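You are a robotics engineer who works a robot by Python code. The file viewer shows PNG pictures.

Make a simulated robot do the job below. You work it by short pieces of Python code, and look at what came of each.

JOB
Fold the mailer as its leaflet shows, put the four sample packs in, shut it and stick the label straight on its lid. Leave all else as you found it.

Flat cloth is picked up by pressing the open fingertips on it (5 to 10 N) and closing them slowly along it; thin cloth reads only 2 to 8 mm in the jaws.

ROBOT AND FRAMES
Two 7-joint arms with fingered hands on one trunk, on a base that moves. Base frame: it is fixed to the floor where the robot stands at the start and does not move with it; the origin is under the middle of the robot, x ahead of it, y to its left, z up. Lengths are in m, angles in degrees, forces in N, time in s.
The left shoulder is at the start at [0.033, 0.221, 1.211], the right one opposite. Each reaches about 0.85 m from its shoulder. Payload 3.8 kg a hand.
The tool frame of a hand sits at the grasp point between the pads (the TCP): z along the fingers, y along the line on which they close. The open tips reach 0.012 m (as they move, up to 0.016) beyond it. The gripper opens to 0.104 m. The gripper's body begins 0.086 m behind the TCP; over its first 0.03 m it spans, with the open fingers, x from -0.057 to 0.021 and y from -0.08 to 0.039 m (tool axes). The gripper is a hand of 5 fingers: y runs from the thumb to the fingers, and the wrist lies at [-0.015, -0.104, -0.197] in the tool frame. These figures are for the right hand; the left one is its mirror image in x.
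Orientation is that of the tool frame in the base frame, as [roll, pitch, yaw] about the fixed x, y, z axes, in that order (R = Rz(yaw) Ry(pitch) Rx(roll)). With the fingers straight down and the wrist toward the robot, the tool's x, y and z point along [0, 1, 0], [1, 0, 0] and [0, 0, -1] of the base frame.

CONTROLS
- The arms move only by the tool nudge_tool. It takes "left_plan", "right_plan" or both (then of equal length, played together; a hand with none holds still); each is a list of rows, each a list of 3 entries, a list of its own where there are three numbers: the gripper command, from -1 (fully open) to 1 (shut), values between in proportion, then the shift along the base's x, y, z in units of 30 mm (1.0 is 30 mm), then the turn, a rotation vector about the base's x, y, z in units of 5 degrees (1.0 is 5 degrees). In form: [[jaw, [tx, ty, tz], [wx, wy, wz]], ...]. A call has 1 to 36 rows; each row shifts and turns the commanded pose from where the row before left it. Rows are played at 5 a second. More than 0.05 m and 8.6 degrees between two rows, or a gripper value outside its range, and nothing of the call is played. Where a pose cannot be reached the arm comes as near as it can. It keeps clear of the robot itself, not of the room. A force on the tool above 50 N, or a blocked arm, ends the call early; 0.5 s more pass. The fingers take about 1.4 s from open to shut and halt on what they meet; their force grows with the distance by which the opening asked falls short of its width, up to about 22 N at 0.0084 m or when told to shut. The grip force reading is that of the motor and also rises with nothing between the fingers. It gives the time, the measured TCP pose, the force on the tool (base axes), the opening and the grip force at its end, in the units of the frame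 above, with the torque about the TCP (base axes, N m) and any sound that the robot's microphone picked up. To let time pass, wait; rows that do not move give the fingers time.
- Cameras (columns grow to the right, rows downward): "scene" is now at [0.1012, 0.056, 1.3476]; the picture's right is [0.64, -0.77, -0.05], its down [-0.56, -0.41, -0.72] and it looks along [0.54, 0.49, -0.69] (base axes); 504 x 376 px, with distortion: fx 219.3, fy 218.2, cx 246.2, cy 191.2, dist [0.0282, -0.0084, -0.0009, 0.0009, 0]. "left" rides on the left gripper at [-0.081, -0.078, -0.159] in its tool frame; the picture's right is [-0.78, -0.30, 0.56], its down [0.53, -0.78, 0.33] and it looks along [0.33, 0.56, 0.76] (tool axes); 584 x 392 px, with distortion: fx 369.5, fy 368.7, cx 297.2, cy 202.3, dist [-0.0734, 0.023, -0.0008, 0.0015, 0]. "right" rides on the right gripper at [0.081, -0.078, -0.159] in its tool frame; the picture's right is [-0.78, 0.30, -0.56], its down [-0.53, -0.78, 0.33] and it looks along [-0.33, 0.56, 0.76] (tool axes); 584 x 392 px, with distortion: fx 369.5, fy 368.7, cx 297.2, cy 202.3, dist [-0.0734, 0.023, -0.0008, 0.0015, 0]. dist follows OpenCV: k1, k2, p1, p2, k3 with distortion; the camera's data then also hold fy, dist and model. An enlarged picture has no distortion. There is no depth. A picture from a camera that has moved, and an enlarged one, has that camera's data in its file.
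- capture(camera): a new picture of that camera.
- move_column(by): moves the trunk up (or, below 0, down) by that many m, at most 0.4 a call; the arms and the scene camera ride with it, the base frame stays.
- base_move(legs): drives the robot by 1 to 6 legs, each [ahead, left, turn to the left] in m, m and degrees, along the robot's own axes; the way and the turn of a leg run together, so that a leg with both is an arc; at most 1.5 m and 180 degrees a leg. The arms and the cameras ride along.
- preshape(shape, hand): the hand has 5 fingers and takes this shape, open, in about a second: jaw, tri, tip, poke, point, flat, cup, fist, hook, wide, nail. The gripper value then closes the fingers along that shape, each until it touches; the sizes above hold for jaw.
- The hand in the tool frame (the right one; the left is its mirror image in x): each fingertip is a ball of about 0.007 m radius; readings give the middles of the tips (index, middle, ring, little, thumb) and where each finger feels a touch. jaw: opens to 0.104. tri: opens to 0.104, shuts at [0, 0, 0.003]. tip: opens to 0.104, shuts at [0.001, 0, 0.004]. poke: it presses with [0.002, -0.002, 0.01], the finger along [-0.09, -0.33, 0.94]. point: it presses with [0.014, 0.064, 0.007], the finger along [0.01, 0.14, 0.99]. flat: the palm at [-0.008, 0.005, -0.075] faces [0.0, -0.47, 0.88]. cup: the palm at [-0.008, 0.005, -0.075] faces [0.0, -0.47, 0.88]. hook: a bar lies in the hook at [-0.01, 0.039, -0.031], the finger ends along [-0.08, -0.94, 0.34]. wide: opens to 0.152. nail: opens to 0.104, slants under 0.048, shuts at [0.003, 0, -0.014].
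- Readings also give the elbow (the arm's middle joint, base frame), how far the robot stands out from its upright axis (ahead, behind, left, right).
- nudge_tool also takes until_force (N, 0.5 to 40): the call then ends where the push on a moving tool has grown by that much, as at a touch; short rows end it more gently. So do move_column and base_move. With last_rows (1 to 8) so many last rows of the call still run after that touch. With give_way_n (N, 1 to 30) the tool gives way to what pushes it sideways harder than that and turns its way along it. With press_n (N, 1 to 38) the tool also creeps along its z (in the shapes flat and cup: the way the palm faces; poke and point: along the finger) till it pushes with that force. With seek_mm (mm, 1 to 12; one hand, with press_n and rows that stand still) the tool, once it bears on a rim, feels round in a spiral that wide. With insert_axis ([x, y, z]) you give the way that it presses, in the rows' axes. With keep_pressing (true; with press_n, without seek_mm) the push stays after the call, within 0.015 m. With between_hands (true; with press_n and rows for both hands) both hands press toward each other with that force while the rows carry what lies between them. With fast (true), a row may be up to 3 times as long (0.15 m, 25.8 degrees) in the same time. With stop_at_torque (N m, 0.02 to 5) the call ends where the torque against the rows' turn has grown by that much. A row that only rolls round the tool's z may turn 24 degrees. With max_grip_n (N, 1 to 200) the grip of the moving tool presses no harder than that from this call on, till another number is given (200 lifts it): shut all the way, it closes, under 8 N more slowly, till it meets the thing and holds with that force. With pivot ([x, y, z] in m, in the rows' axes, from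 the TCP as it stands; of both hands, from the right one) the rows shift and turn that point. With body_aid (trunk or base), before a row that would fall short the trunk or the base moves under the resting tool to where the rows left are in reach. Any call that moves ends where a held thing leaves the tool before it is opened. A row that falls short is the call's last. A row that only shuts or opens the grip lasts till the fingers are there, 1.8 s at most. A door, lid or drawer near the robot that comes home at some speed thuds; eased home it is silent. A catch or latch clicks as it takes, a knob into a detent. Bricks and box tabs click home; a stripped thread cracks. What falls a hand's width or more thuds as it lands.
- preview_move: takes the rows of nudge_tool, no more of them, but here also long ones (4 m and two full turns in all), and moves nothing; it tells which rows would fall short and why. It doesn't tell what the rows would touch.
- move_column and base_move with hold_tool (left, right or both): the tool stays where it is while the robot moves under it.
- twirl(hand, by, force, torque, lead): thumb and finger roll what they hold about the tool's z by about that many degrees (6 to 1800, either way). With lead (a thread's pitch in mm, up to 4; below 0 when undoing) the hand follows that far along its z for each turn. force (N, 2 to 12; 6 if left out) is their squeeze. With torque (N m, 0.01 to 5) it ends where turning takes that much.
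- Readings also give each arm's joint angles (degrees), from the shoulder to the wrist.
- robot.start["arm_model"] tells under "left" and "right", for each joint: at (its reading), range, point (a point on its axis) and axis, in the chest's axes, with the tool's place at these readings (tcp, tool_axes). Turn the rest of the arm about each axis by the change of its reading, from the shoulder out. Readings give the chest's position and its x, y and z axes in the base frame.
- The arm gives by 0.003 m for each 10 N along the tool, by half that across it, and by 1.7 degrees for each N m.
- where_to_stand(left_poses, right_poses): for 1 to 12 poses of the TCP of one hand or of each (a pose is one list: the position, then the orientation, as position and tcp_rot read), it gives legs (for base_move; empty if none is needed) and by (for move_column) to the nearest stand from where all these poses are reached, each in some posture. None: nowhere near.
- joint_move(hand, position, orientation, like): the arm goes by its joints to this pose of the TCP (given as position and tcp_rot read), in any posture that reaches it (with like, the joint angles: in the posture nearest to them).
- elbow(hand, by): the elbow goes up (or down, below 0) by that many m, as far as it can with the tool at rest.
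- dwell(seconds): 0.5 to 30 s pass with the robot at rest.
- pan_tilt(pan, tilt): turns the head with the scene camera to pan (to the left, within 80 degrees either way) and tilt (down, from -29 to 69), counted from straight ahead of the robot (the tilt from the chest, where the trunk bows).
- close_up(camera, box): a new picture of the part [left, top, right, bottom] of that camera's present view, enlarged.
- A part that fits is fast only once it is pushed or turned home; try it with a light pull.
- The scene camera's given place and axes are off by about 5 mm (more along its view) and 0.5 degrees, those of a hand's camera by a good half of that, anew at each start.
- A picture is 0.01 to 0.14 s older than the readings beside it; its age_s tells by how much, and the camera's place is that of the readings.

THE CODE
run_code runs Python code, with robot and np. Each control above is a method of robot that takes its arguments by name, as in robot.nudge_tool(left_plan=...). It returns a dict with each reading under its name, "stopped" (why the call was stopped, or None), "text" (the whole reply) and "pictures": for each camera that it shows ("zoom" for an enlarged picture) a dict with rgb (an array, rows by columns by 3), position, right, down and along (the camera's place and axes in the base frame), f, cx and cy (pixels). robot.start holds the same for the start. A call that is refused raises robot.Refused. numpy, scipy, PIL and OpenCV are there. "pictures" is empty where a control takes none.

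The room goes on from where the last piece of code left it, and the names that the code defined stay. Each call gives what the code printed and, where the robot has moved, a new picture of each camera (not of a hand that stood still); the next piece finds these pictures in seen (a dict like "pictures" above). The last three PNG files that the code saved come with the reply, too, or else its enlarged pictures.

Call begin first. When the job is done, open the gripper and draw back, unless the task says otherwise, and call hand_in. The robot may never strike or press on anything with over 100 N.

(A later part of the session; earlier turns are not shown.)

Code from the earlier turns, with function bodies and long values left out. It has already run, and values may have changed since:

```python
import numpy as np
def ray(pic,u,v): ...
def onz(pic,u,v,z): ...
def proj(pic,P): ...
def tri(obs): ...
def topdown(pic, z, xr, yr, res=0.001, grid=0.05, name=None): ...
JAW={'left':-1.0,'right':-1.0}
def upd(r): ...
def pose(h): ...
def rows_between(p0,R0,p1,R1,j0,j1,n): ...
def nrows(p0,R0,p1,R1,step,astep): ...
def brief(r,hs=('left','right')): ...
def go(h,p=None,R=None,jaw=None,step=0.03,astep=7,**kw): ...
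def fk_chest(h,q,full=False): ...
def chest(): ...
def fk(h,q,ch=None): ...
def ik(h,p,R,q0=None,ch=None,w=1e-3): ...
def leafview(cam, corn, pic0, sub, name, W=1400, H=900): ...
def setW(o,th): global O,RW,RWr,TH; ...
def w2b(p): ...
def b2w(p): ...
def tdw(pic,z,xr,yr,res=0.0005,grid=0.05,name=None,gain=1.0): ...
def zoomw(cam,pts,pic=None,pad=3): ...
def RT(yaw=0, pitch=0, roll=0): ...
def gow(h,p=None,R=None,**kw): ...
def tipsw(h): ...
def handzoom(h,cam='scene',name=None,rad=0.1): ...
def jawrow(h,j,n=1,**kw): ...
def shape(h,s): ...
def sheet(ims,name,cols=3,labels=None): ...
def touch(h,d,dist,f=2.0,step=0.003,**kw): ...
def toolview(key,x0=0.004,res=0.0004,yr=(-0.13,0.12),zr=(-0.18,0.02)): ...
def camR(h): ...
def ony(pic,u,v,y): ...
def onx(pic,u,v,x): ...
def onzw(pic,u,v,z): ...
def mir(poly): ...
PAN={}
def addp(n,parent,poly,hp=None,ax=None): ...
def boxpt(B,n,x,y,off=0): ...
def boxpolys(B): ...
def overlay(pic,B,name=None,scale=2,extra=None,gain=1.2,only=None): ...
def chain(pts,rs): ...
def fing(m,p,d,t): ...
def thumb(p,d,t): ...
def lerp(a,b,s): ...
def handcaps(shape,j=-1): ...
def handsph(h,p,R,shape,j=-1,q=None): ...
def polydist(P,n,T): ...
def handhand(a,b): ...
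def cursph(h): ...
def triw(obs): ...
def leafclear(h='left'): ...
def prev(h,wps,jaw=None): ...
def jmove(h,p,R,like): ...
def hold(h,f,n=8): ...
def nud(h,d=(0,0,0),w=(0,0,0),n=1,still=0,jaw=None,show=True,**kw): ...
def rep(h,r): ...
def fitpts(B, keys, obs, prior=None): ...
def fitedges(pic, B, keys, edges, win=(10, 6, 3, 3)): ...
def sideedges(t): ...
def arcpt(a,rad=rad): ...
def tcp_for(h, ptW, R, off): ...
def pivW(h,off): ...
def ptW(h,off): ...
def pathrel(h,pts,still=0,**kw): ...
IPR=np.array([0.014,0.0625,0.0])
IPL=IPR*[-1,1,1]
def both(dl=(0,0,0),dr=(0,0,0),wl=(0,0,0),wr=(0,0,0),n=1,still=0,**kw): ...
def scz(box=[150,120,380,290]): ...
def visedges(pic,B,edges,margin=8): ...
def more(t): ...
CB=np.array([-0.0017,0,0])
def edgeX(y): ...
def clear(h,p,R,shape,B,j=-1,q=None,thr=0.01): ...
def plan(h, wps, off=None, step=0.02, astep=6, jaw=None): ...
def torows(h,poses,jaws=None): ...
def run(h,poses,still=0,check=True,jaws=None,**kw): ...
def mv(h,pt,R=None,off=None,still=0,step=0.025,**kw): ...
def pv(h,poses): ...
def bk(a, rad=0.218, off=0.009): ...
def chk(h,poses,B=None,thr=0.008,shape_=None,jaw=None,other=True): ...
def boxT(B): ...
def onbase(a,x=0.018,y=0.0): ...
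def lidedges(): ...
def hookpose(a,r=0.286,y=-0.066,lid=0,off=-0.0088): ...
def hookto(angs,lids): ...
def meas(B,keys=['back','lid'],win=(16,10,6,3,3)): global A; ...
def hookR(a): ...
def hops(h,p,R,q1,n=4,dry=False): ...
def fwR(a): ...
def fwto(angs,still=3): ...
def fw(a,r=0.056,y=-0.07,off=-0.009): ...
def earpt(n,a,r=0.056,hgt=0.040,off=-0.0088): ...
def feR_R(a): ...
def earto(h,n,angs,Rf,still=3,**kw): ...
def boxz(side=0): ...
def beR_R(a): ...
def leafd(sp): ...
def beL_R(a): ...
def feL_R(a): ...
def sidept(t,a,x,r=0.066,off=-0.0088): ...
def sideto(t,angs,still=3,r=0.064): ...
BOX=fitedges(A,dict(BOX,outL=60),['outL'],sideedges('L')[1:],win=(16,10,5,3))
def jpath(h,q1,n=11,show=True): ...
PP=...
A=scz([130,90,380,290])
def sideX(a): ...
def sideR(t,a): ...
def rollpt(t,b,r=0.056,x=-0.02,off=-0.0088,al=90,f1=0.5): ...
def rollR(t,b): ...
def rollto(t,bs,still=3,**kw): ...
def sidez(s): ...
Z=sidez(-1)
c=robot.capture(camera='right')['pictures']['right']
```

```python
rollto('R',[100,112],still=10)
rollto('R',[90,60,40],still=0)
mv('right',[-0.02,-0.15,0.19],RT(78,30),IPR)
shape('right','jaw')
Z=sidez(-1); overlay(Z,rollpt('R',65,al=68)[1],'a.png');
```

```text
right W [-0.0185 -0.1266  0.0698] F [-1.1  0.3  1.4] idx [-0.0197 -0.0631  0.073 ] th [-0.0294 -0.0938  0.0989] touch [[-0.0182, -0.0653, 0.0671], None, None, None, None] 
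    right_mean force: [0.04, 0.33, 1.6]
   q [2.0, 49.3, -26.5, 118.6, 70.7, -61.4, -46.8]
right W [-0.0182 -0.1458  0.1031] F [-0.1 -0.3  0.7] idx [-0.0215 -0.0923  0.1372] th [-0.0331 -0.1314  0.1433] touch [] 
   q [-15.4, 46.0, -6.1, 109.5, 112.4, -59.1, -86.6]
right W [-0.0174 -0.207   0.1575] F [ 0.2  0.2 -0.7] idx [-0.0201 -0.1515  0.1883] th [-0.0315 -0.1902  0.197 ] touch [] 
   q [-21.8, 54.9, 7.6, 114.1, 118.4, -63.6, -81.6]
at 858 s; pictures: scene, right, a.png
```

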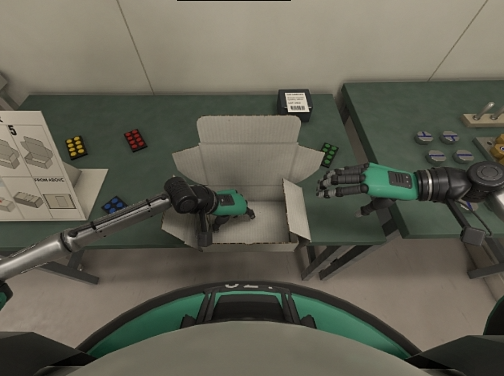

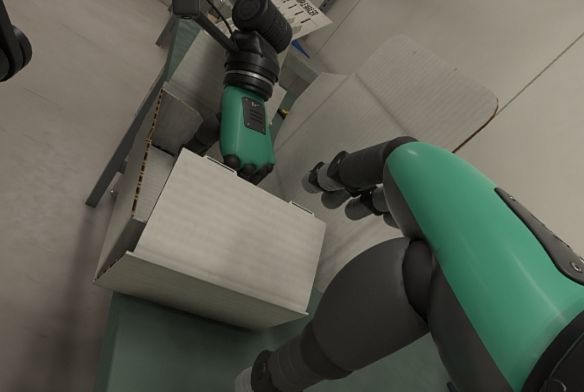

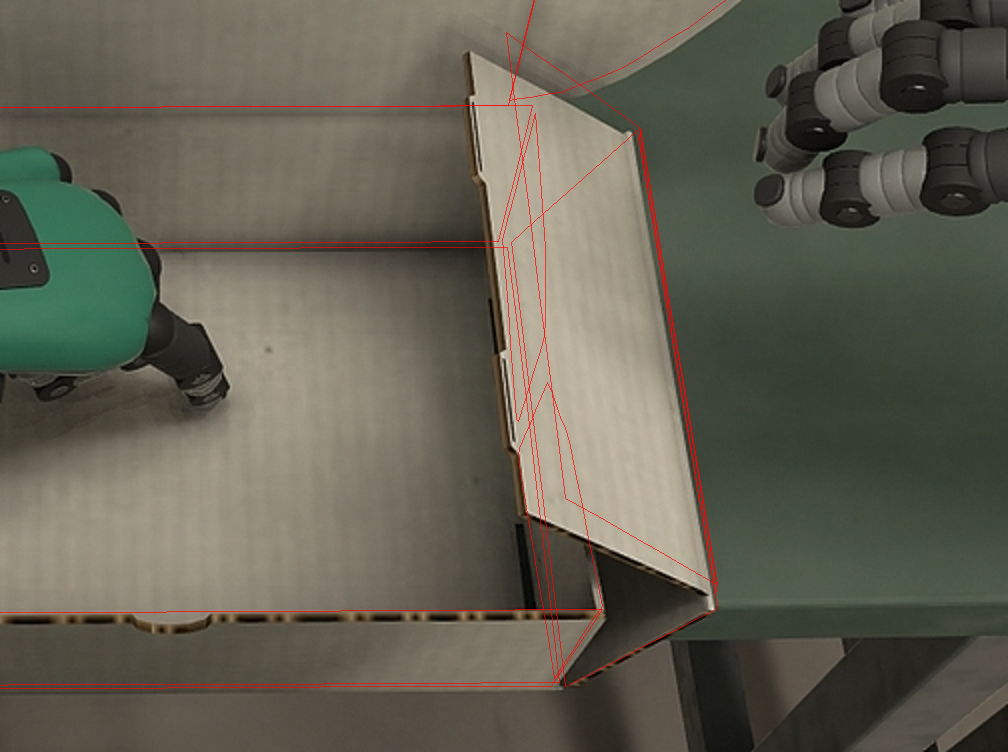

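```python
def pinchpose(t,F,T,x0=-0.012,yaw=88):
    # F,T: (|y|,z) centres of fingers and thumb ; returns TCP, R, jaw
    s=1 if t=='L' else -1; F=np.array(F);T=np.array(T); d=np.linalg.norm(F-T); pit=np.degrees(np.arctan2(F[1]-T[1],T[0]-F[0]))
    R=RT(-s*yaw,pit); m=(F+T)/2; mid=np.array([x0+BOX['x']+CB[0],s*m[0]+BOX['y'],m[1]])
    return tcp_for('right',mid,R,[0,-0.0007,0.003]),R,float(np.clip((0.0666-d)/0.0515,-1,1))
def Fpt(b,r=0.056,off=-0.0088):
    p,_=rollpt('R',b,r=r,off=off); return (-(p[1]-BOX['y']),p[2])
ROLL=[((0.095,0.148),(0.176,0.066),75,69),((0.066,0.124),(0.134,0.060),75,90)]+[(Fpt(b),(0.134,zt),b,90) for b,zt in ((90,.06),(105,.056),(120,.05),(135,.046),(150,.04),(162,.033),(172,.028),(180,.026))]
for F,T,b,al in ROLL:
    p,R,j=pinchpose('R',F,T); print(b,np.round(F,3),p,round(j,2),clear('right',p,R,'jaw',rollpt('R',b,al=al)[1],j,thr=0.006),handhand(handsph('right',p,R,'jaw',j),cursph('left'))[0])
```

```text
75 [0.095 0.148] [-0.0125 -0.1365  0.1096] -0.94 {} 98.6
75 [0.066 0.124] [-0.0125 -0.101   0.0947] -0.52 {'outR': (0.0, (0, -48, 2))} 62.1
90 [0.063 0.096] [-0.0124 -0.0986  0.0809] -0.25 {'outR': (-0.2, (0, -41, 2)), 'inR': (-0.7, (-11, 40, 4))} 52.5
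105 [0.062 0.08 ] [-0.0124 -0.0975  0.0713] -0.19 {'outR': (-0.3, (0, -39, 2)), 'inR': (-0.7, (-11, 38, 4))} 46.3
120 [0.064 0.065] [-0.0124 -0.0985  0.0607] -0.09 {'outR': (-0.4, (0, -36, 2)), 'strR': (5.5, (3, -37, -28)), 'inR': (-0.7, (-11, 35, 4))} 43.9
135 [0.071 0.051] [-0.0124 -0.1013  0.0516] 0.06 {'outR': (-0.5, (0, -32, 3)), 'strR': (3.7, (4, -34, -33)), 'inR': (-0.7, (-11, 31, 4))} 42.9
150 [0.08  0.039] [-0.0124 -0.1059  0.0427] 0.25 {'outR': (-0.6, (0, -27, 3)), 'strR': (2.8, (6, -33, -48)), 'inR': (-0.6, (-11, 26, 4))} 45.3
162 [0.09  0.032] [-0.0124 -0.1107  0.0355] 0.44 {'outR': (-0.7, (0, -23, 3)), 'strR': (3.5, (6, -32, -48)), 'inR': (-0.5, (-11, 22, 4))} 49.2
172 [0.099 0.027] [-0.0124 -0.1152  0.0307] 0.62 {'outR': (-0.7, (0, -18, 3)), 'inR': (-0.4, (-11, 17, 4))} 55.1
180 [0.107 0.025] [-0.0124 -0.119   0.0285] 0.76 {'feR': (1.4, (-11, 13, 4)), 'beR': (2.2, (-27, 14, 0)), 'outR': (-0.8, (0, -14, 3)), 'inR': (-0.3, (-11, 13, 4))} 59.1
at 858 s; pictures: none, as the robot has not moved
```

```python
def pinchrun(t,items,n=4,still=3,**kw):
    h='left' if t=='L' else 'right'; wps=[];jaws=[]; j0=JAW[h]
    for F,T,*_ in items:
        p,R,j=pinchpose(t,F,T); wps.append((p,R,n))
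        k=max(1,min(n,int(abs(j-j0)*0.0515/0.0035)))
        jaws+=[j0+(j-j0)*np.ceil((i+1)*k/n)/k for i in range(n)]; j0=j
    r=run(h,plan(h,wps),jaws=[float(j) for j in jaws],still=still,**kw); print('   open',r[h+'_opening'],'grip',r[h+'_gripper_force'],[l for l in r['text'].split('\n') if 'sound' in l or 'heard' in l or 'click' in l]); return r
p,R,j=pinchpose('R',*ROLL[0][:2])
PP=plan('right',[(p+[0,-0.02,0.02],R),(p,R)]); chk('right',PP,rollpt('R',75,al=69)[1]); run('right',PP)
r=pinchrun('R',ROLL[1:2],n=8); r=pinchrun('R',ROLL[2:4]); r=pinchrun('R',ROLL[4:6])
Z=sidez(-1); overlay(Z,rollpt('R',135)[1],'a.png');
```

```text
chk 6 {} other hand (98.2, [-11.0, 59.0, 4.0], [-8.0, 26.0, -80.0], 5)
right W [-0.0143 -0.1351  0.1106] F [ 0.3 -0.4  0.2] idx [-0.0187 -0.0909  0.1502] th [-0.0166 -0.1766  0.0678] touch [] 
   q [-5.1, 39.7, -10.4, 96.2, 121.7, -75.3, -96.7]
right W [-0.0131 -0.1125  0.0985] F [ 0.1 -0.2 -0.9] idx [-0.0166 -0.0777  0.1248] th [-0.0144 -0.1365  0.0702] touch [None, None, None, None, [-0.0148, -0.1289, 0.0707]] stopped in row 7 (right hand): the held thing left the tool; the commanded pose is now the measured one
   q [-3.7, 37.6, -13.3, 96.3, 118.2, -72.8, -95.9]
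   open 0.0799 grip 5.0 []
right W [-0.0121 -0.098   0.071 ] F [-0.3  0.5  0.9] idx [-0.0169 -0.0609  0.0793] th [-0.0134 -0.1343  0.056 ] touch [None, [0.0028, -0.0583, 0.0723], None, None, None] 
    right_mean force: [-0.19, 0.02, 0.8]
   q [2.7, 44.1, -24.8, 108.4, 91.9, -62.3, -72.4]
   open 0.0627 grip 0.0 []
right W [-0.0117 -0.0999  0.0518] F [0.3 0.3 1.9] idx [-0.0167 -0.0677  0.05  ] th [-0.0126 -0.1319  0.0464] touch [None, [0.0042, -0.0691, 0.0425], None, None, None] 
    right_mean force: [-0.82, 0.83, 1.88]
   q [9.2, 43.9, -32.8, 110.6, 75.2, -64.9, -58.3]
   open 0.0488 grip 0.1 []
at 871 s; pictures: scene, right, a.png
```

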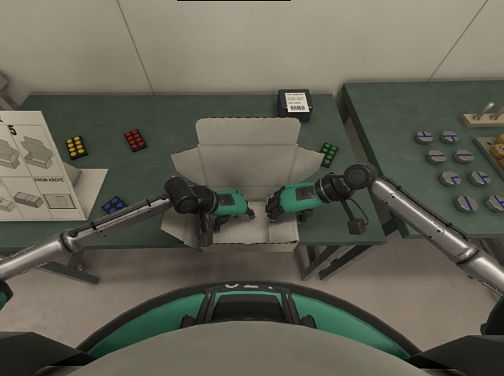

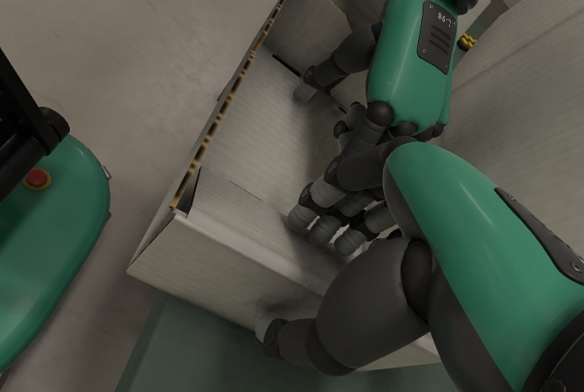

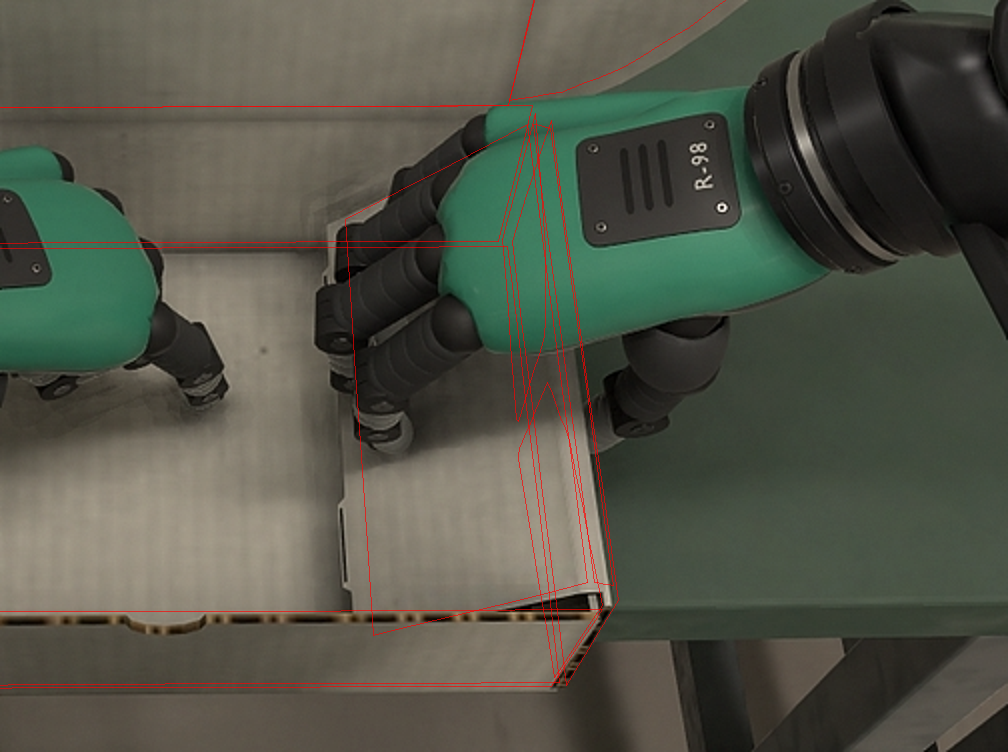

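```python
BOX['y']+=0.001
r=pinchrun('R',ROLL[6:7]); r=pinchrun('R',ROLL[7:8])
Z=sidez(-1); overlay(Z,rollpt('R',162)[1],'a.png');
```

```text
right W [-0.0098 -0.1052  0.0428] F [0.2 1.5 2. ] idx [-0.0149 -0.0807  0.0382] th [-0.011  -0.1287  0.0403] touch [[-0.0145, -0.086, 0.0357], [0.0036, -0.0841, 0.0345], None, None, [-0.0115, -0.1225, 0.0398]] 
    right_mean force: [0.68, 0.79, 1.56]
   q [11.9, 43.1, -36.0, 110.5, 68.9, -67.9, -53.4]
   open 0.0344 grip 1.4 []
right W [-0.0149 -0.1101  0.0355] F [1.5 1.6 1.5] idx [-0.0201 -0.0876  0.0308] th [-0.0147 -0.1316  0.0323] touch [[-0.0184, -0.0943, 0.0277], [-0.0031, -0.0933, 0.0282], None, None, None] 
    right_mean force: [0.43, 1.92, 1.62]
   q [10.9, 43.8, -36.2, 110.9, 67.7, -66.8, -53.8]
   open 0.0292 grip 0.0 []
at 877 s; pictures: scene, right, a.png
```

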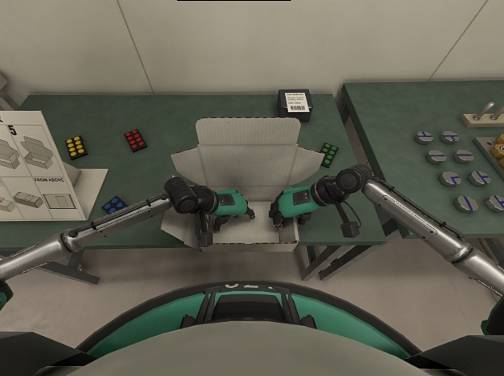

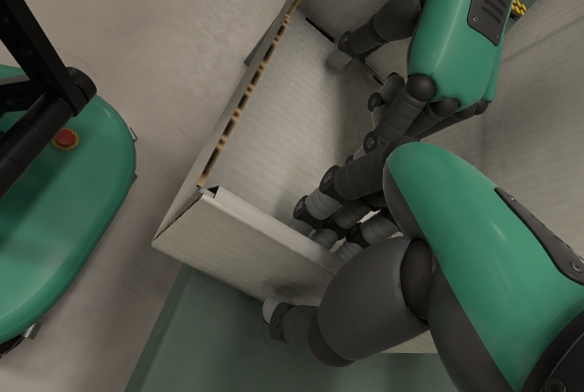

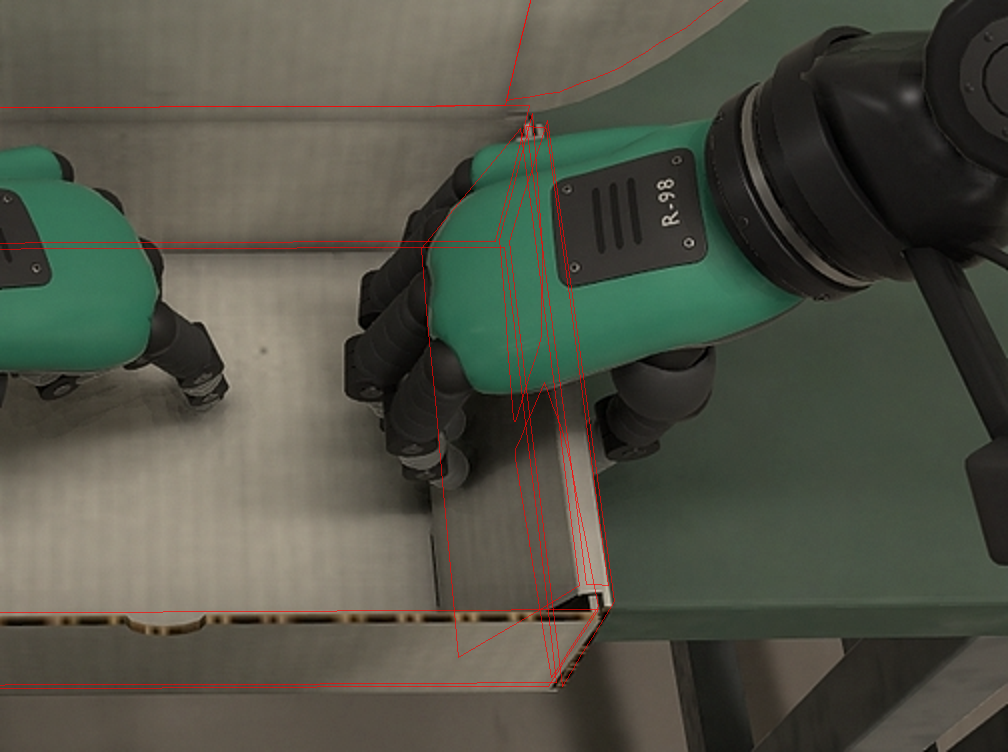

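```python
r=pinchrun('R',ROLL[8:9],max_grip_n=14); r=pinchrun('R',ROLL[9:10]); print(r['text'][-700:])
Z=sidez(-1); overlay(Z,None,'a.png');
```

```text
right W [-0.0126 -0.1115  0.033 ] F [-3.5  5.   6.8] idx [-0.018  -0.0919  0.0301] th [-0.014  -0.1276  0.0306] touch [[-0.0186, -0.0974, 0.0279], [-0.0019, -0.0969, 0.0282], [0.0161, -0.0973, 0.0303], None, [-0.0143, -0.1219, 0.0312]] 
    right_mean force: [-4.51, 2.63, 6.64]
   q [10.6, 44.0, -35.6, 109.6, 69.9, -66.2, -56.2]
   open 0.0257 grip 14.2 []
right W [-0.0131 -0.1126  0.0327] F [-4.2 10.8 15.7] idx [-0.0177 -0.0928  0.028 ] th [-0.0148 -0.1273  0.031 ] touch [[-0.0181, -0.0967, 0.0271], [-0.0009, -0.0965, 0.0253], [0.0153, -0.0982, 0.0305], [0.0301, -0.1013, 0.0435], [-0.0151, -0.1232, 0.031]] 
    right_mean force: [-6.73, 8.59, 15.44]
   q [10.7, 44.1, -35.8, 109.8, 69.2, -66.3, -55.1]
   open 0.0243 grip 14.2 []
.0038], [-0.0261, 0.0208, 0.0003], [-0.0427, 0.016, -0.0118], [0.0011, -0.0147, 0.002]]
right_touch: [[0.0056, 0.0158, 0.0053], [-0.0116, 0.0167, 0.0071], [-0.0279, 0.0156, 0.0019], [-0.0428, 0.0128, -0.011], [0.0015, -0.0106, 0.0019]]
right_joint angles: [10.7, 44.1, -35.8, 109.8, 69.2, -66.3, -55.1]
right_elbow: [0.2661, -0.0668, 1.0617]
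right joints allow a turn about the tool's z of: [120.0, -160.0]
trunk travel left (down, up): [-0.349, 0.108]
robot x, y, heading: [0.0751, 0.3057, 16.3]
stands out: [0.407, 0.388, 0.473, 0.491]
chest position: [0.0533, 0.2986, 1.2767]
chest axes: [[0.9583, 0.2841, -0.0301], [-0.2843, 0.9587, -0.0014], [0.0284, 0.0098, 0.9995]]
head pan, tilt: [0.0, 56.0]
at 884 s; pictures: scene, right, a.png
```

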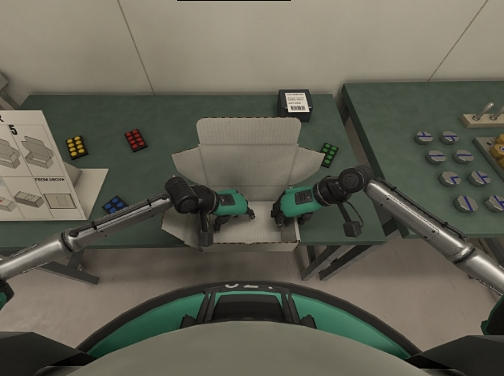

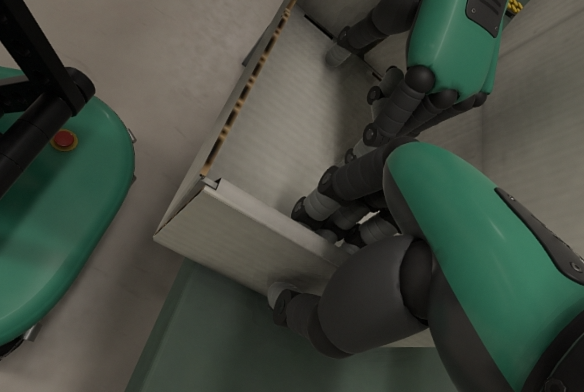

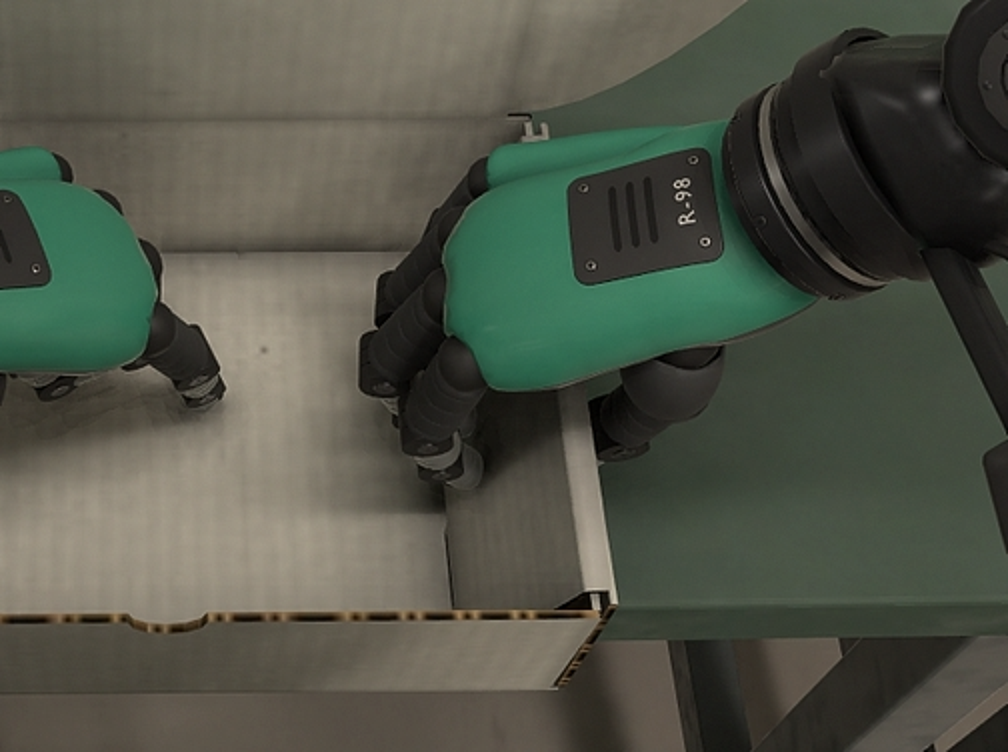

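```python
r=nud('right',[0,0.002,0.003],n=2,still=3); print(r['right_opening'],r['right_gripper_force'])
c=robot.capture(camera='left')['pictures']['left']
z=zoomw('left',[[-0.08,-0.09,0],[-0.08,-0.125,0.085],[0.03,-0.09,0],[0.03,-0.125,0.085]],pic=c,pad=10); overlay(z,None,'a.png',gain=1.8)
z=zoomw('right',[[-0.085,-0.10,0.06],[-0.085,-0.135,0.06],[-0.06,-0.10,0.09],[-0.06,-0.135,0.09]],pad=10); overlay(z,None,'b.png',gain=1.5);
```

```text
right W [-0.0123 -0.1143  0.0347] F [-1.4  7.6 10.3] idx [-0.0168 -0.0945  0.0299] th [-0.013  -0.1288  0.0337] touch [[-0.0175, -0.099, 0.0296], [0.0006, -0.0974, 0.0277], [0.0166, -0.0992, 0.0324], [0.031, -0.1026, 0.0457], [-0.0129, -0.1249, 0.0335]] 
    right_mean force: [-3.85, 7.91, 9.76]
0.0238 14.2
at 889 s; pictures: scene, a.png, b.png
```

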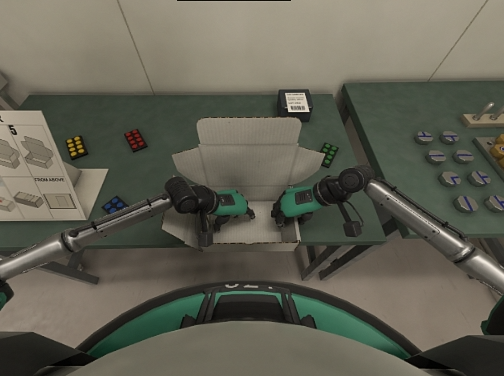

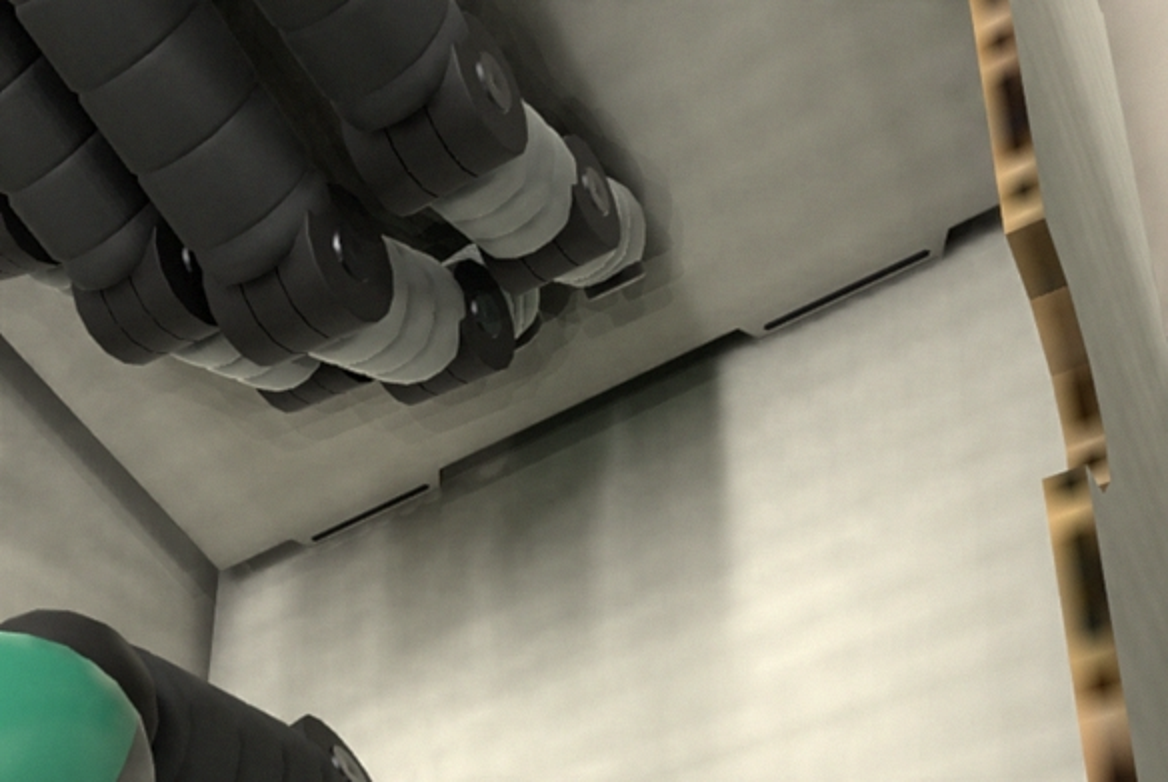

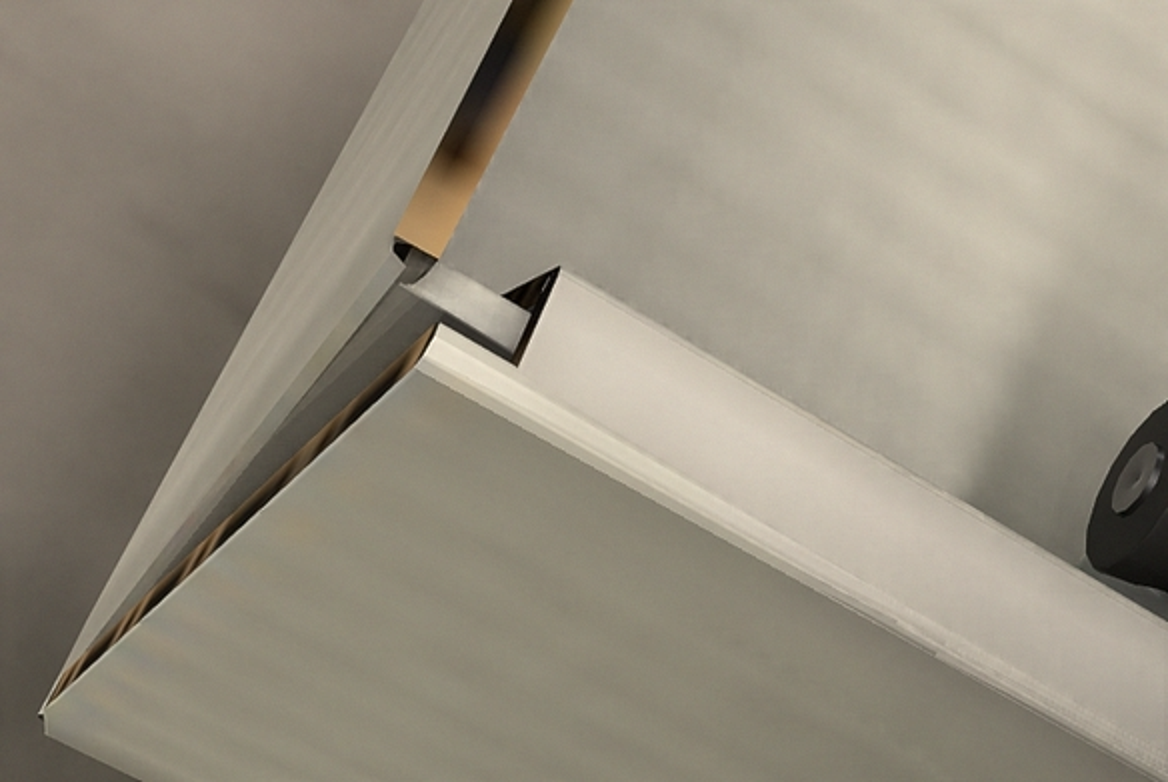

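```python
def snd(r): 
    return [l for l in r['text'].split('\n') if not any(l.startswith(k) for k in ('left','right','clock','trunk','robot x','stands','chest','head'))]
r=nud('right',[0.001,0.004,0.004],n=2,still=3); print(r['right_opening'],r['right_gripper_force'],snd(r))
r=nud('right',[0,0,0.001],w=[4,0,0],n=2,still=3); print(r['right_opening'],r['right_gripper_force'],snd(r))
r=nud('right',jaw=1.0,still=4,max_grip_n=22); print(r['right_opening'],r['right_gripper_force'],snd(r))
c=robot.capture(camera='left')['pictures']['left']
z=zoomw('left',[[-0.08,-0.09,0],[-0.08,-0.125,0.085],[0.03,-0.09,0],[0.03,-0.125,0.085]],pic=c,pad=10); overlay(z,None,'a.png',gain=1.8);
```

```text
right W [-0.0124 -0.1138  0.0351] F [-2.7  3.4  3.6] idx [-0.018  -0.0941  0.0296] th [-0.0138 -0.1303  0.0338] touch [[-0.018, -0.1001, 0.0297], [-0.0001, -0.0987, 0.0286], [0.0164, -0.1007, 0.0325], [0.0307, -0.1038, 0.0448], [-0.0142, -0.124, 0.0336]] 
    right_mean force: [-4.04, 2.63, 2.95]
0.0238 14.2 []
right W [-0.0121 -0.1144  0.0349] F [-3.1  3.9  2.5] idx [-0.0179 -0.0944  0.0307] th [-0.0137 -0.1289  0.0326] touch [[-0.017, -0.1003, 0.0304], [0.0005, -0.0994, 0.0294], [0.0172, -0.1, 0.0333], [0.0315, -0.1028, 0.046], [-0.0139, -0.1237, 0.0326]] 
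    right_mean force: [-3.51, 2.34, 1.98]
0.0235 14.2 []
right W [-0.0133 -0.1152  0.0344] F [-2.1  0.6  2.1] idx [-0.0189 -0.0985  0.0312] th [-0.0152 -0.129   0.0324] touch [[-0.0188, -0.1028, 0.0306], [-0.0006, -0.103, 0.0294], [0.0148, -0.1028, 0.0337], [0.0308, -0.105, 0.046], [-0.0146, -0.1244, 0.0335]] 
    right_mean force: [-3.39, 0.65, 1.87]
0.0213 21.4 []
at 896 s; pictures: scene, right, a.png
```

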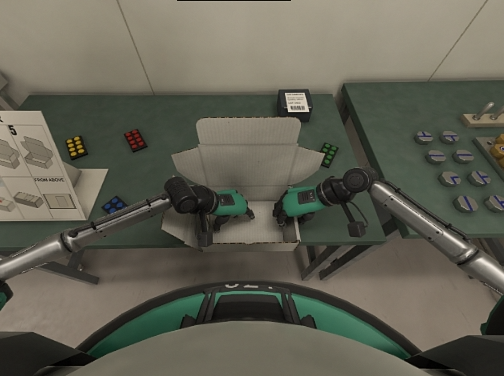

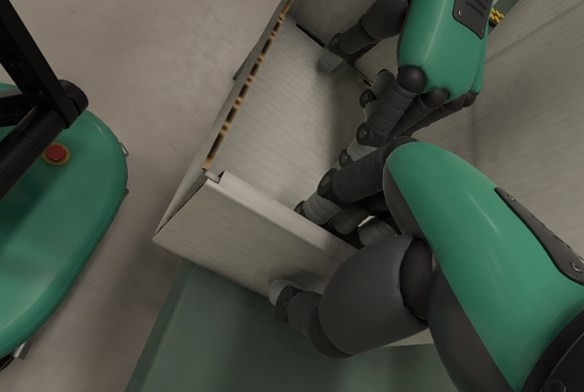

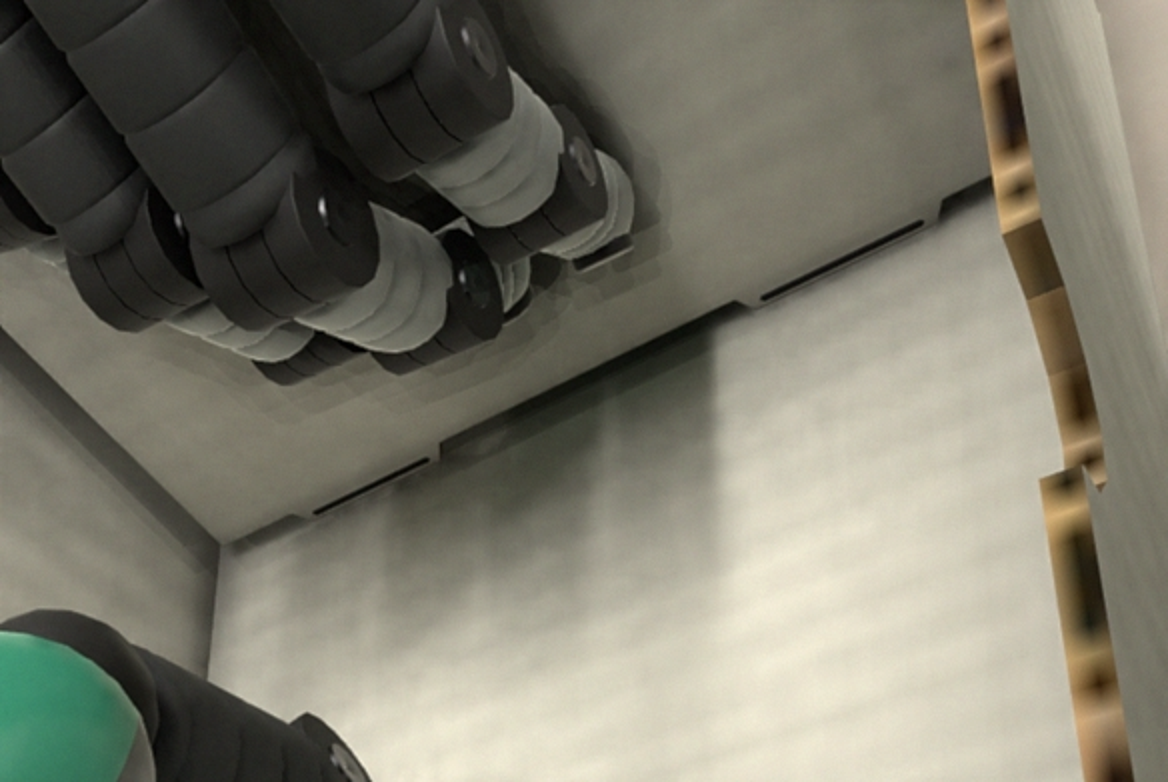

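```python
import inspect
r=robot.dwell(seconds=0.5)
print(r['text'])
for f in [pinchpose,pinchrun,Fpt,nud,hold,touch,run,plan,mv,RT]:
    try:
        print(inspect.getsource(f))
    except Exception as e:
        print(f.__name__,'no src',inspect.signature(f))
print(ROLL)
print(BOX)
print(PAN)
p=robot.capture(camera='scene');p=robot.capture(camera='right');p=robot.capture(camera='left')
```

```text
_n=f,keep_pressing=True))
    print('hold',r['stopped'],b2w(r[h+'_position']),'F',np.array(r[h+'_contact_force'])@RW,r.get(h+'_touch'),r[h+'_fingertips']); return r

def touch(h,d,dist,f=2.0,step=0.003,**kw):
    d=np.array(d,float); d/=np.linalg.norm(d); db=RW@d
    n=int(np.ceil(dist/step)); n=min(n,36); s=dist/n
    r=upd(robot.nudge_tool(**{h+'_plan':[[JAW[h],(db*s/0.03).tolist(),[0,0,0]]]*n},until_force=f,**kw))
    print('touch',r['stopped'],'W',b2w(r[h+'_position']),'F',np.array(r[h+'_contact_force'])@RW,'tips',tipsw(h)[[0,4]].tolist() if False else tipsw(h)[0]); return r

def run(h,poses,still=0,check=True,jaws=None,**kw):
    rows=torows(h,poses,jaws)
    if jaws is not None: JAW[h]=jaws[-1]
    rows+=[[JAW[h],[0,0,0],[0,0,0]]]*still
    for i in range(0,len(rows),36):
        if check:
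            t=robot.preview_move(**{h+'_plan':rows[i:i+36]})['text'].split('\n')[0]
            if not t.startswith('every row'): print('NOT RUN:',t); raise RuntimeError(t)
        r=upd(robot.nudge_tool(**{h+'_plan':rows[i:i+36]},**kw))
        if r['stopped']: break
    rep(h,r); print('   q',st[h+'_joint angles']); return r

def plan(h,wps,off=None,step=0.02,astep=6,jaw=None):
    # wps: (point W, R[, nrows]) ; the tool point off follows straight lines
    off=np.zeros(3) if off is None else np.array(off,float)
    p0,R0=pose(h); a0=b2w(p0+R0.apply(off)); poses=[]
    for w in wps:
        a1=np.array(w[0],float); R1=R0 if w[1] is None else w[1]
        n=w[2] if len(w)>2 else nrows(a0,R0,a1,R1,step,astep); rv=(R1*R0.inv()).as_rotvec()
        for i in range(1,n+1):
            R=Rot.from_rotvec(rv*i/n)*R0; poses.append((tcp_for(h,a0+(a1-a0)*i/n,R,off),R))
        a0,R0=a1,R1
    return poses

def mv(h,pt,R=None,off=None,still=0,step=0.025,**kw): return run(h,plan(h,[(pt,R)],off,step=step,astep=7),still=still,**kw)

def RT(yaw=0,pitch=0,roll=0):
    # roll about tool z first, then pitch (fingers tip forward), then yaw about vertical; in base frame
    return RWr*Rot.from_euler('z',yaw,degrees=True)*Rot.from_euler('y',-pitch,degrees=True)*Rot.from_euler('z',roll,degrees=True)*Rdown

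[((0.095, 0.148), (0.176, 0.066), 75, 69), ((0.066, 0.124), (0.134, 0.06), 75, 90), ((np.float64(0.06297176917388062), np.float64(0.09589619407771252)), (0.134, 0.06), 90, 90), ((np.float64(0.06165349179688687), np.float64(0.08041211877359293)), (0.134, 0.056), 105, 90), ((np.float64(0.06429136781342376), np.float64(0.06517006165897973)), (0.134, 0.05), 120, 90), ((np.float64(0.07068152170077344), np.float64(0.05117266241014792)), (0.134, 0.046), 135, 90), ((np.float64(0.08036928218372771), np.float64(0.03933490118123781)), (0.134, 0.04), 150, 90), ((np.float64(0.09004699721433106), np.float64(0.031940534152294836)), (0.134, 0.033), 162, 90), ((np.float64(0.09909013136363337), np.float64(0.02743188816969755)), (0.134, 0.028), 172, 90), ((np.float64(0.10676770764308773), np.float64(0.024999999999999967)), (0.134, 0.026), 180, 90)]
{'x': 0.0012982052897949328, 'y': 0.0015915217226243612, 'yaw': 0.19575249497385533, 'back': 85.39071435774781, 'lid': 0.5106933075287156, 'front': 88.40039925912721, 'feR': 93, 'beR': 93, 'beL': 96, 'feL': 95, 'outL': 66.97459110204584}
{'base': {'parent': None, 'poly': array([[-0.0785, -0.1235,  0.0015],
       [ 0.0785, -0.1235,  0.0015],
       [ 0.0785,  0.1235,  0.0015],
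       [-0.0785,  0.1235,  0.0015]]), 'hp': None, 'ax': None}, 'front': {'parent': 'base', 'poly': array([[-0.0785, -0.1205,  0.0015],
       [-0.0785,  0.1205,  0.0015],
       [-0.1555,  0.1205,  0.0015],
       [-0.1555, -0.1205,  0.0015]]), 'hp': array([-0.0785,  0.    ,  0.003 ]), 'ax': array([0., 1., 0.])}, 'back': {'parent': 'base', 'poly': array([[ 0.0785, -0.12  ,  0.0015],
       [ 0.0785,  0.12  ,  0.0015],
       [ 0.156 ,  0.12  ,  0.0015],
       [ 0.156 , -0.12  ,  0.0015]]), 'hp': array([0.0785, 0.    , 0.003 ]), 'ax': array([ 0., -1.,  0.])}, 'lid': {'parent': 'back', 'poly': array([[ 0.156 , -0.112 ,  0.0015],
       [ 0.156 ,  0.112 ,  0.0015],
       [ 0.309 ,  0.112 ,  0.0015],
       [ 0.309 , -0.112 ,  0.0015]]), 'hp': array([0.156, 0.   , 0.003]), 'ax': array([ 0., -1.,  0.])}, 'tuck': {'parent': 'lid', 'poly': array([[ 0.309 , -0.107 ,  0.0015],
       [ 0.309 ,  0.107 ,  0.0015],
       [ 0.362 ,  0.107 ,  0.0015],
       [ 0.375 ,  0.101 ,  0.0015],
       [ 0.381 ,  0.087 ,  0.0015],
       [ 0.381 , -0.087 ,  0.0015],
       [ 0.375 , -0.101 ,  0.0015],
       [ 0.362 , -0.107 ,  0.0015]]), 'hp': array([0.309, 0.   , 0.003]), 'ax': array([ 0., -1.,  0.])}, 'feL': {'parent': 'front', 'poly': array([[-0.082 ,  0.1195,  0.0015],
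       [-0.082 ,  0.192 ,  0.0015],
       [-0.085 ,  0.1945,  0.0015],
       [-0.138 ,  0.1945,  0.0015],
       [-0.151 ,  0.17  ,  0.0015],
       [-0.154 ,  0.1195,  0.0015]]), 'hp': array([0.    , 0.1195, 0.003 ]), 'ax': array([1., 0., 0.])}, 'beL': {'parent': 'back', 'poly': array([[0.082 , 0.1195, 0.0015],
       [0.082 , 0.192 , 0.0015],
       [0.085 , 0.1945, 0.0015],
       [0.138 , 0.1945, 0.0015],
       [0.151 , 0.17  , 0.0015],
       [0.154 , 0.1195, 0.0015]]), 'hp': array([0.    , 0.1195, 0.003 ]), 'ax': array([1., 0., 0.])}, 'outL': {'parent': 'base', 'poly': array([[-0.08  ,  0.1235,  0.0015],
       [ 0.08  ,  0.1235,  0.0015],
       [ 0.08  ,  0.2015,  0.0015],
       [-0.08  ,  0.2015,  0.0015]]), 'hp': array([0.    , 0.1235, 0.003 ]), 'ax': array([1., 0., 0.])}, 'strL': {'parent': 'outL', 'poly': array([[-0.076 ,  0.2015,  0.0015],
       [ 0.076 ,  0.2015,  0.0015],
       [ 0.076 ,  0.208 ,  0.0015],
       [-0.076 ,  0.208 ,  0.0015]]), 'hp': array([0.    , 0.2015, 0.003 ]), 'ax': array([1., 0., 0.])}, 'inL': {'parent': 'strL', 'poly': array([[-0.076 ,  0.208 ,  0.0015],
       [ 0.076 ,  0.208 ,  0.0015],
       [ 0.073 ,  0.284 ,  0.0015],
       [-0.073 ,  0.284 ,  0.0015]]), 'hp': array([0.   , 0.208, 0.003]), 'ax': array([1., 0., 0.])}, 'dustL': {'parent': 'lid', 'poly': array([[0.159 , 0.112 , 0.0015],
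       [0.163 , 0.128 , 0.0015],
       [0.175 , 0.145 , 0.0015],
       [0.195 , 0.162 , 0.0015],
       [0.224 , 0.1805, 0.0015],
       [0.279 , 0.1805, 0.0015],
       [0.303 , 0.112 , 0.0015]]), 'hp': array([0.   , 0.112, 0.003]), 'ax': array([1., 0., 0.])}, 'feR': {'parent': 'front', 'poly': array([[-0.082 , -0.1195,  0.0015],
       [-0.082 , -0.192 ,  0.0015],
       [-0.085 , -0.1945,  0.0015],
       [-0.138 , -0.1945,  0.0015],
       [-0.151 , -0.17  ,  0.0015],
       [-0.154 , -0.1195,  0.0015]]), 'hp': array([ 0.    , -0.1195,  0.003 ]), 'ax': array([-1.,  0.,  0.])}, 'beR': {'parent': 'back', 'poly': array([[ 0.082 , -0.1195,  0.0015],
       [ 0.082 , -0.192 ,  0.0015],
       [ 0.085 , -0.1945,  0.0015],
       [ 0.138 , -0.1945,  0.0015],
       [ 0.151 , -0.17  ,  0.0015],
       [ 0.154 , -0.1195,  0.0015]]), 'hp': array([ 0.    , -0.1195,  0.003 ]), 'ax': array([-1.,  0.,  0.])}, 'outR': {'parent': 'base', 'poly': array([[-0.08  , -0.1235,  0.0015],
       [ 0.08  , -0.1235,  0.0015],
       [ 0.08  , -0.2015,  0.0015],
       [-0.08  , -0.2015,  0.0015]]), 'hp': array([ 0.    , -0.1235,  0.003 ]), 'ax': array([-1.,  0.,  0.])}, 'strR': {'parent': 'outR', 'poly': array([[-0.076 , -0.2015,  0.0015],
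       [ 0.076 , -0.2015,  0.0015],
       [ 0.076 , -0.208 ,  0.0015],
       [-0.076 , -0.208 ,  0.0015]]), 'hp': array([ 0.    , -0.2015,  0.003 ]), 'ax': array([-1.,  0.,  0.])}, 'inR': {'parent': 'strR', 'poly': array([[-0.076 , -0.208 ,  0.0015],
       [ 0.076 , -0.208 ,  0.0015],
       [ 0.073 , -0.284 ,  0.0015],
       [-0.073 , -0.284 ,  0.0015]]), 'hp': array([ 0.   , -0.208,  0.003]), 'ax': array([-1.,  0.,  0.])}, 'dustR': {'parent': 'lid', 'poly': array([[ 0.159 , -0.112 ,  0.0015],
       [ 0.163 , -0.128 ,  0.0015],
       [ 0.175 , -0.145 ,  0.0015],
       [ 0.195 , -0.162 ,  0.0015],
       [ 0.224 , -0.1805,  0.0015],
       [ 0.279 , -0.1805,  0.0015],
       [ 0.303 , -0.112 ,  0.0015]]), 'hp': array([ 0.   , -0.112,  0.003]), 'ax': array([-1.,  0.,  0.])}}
at 900 s; pictures: scene
```

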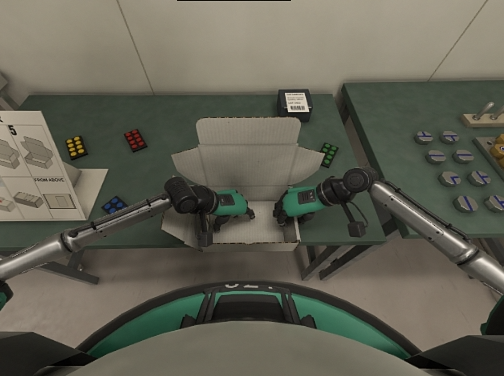

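```python
print(r['text'][:2500])
from PIL import Image
pr=robot.capture(camera='right')['pictures']['right'];pl=robot.capture(camera='left')['pictures']['left']
Image.fromarray(pr['rgb']).resize((1168,784),Image.LANCZOS).save('r.png')
Image.fromarray(pl['rgb']).resize((1168,784),Image.LANCZOS).save('l.png')
```

```text
clock: 898.8
left_position: [0.394, 0.4303, 0.8106]
left_tcp_rot: [179.2, -0.3, 38.4]
left_contact_force: [0.7, 0.2, 13.8]
left_mean force: [0.48, 0.16, 13.89]
left_still pressing with: 14
left_torque: [-0.04, 0.04, -0.02]
left_opening: 0.0858
left_gripper_force: 0.1
left_shape: tip
left_fingertips: [[0.0003, 0.0504, 0.0041], [0.0094, -0.0035, -0.0466], [0.0244, -0.007, -0.0554], [0.0365, -0.0078, -0.0621], [-0.0028, -0.0561, 0.0013]]
left_touch: [[-0.0027, 0.0566, 0.0099], -, -, -, [-0.0015, -0.061, 0.0079]]
left_joint angles: [24.5, 41.9, -60.9, 109.0, 49.1, -46.9, -15.4]
left_elbow: [0.0777, 0.7176, 1.0664]
right_position: [0.4276, 0.2817, 0.8344]
right_tcp_rot: [178.5, -0.2, -165.7]
right_contact_force: [-2.6, -1.5, 1.9]
right_mean force: [-2.82, -0.64, 2.19]
right_torque: [0.04, 0.01, 0.17]
right_opening: 0.0196
right_gripper_force: 22.0
right_shape: jaw
right_fingertips: [[0.0062, 0.0164, 0.0037], [-0.0112, 0.017, 0.0032], [-0.027, 0.018, -0.0002], [-0.0424, 0.0156, -0.0123], [0.0009, -0.0138, 0.0004]]
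right_touch: [[0.0063, 0.0115, 0.0039], [-0.0109, 0.012, 0.004], [-0.0266, 0.0131, 0.0008], [-0.0427, 0.0115, -0.0108], [0.0015, -0.0079, 0.001]]
right_joint angles: [9.4, 44.6, -34.2, 109.0, 72.8, -64.9, -58.1]
right_elbow: [0.2639, -0.073, 1.0653]
trunk travel left (down, up): [-0.349, 0.108]
robot x, y, heading: [0.0751, 0.3057, 16.3]
stands out: [0.407, 0.388, 0.472, 0.494]
chest position: [0.0552, 0.2964, 1.2791]
chest axes: [[0.9583, 0.284, -0.0308], [-0.2842, 0.9588, 0.0], [0.0296, 0.0088, 0.9995]]
head pan, tilt: [0.0, 56.0]
at 902 s; pictures: r.png, l.png
```

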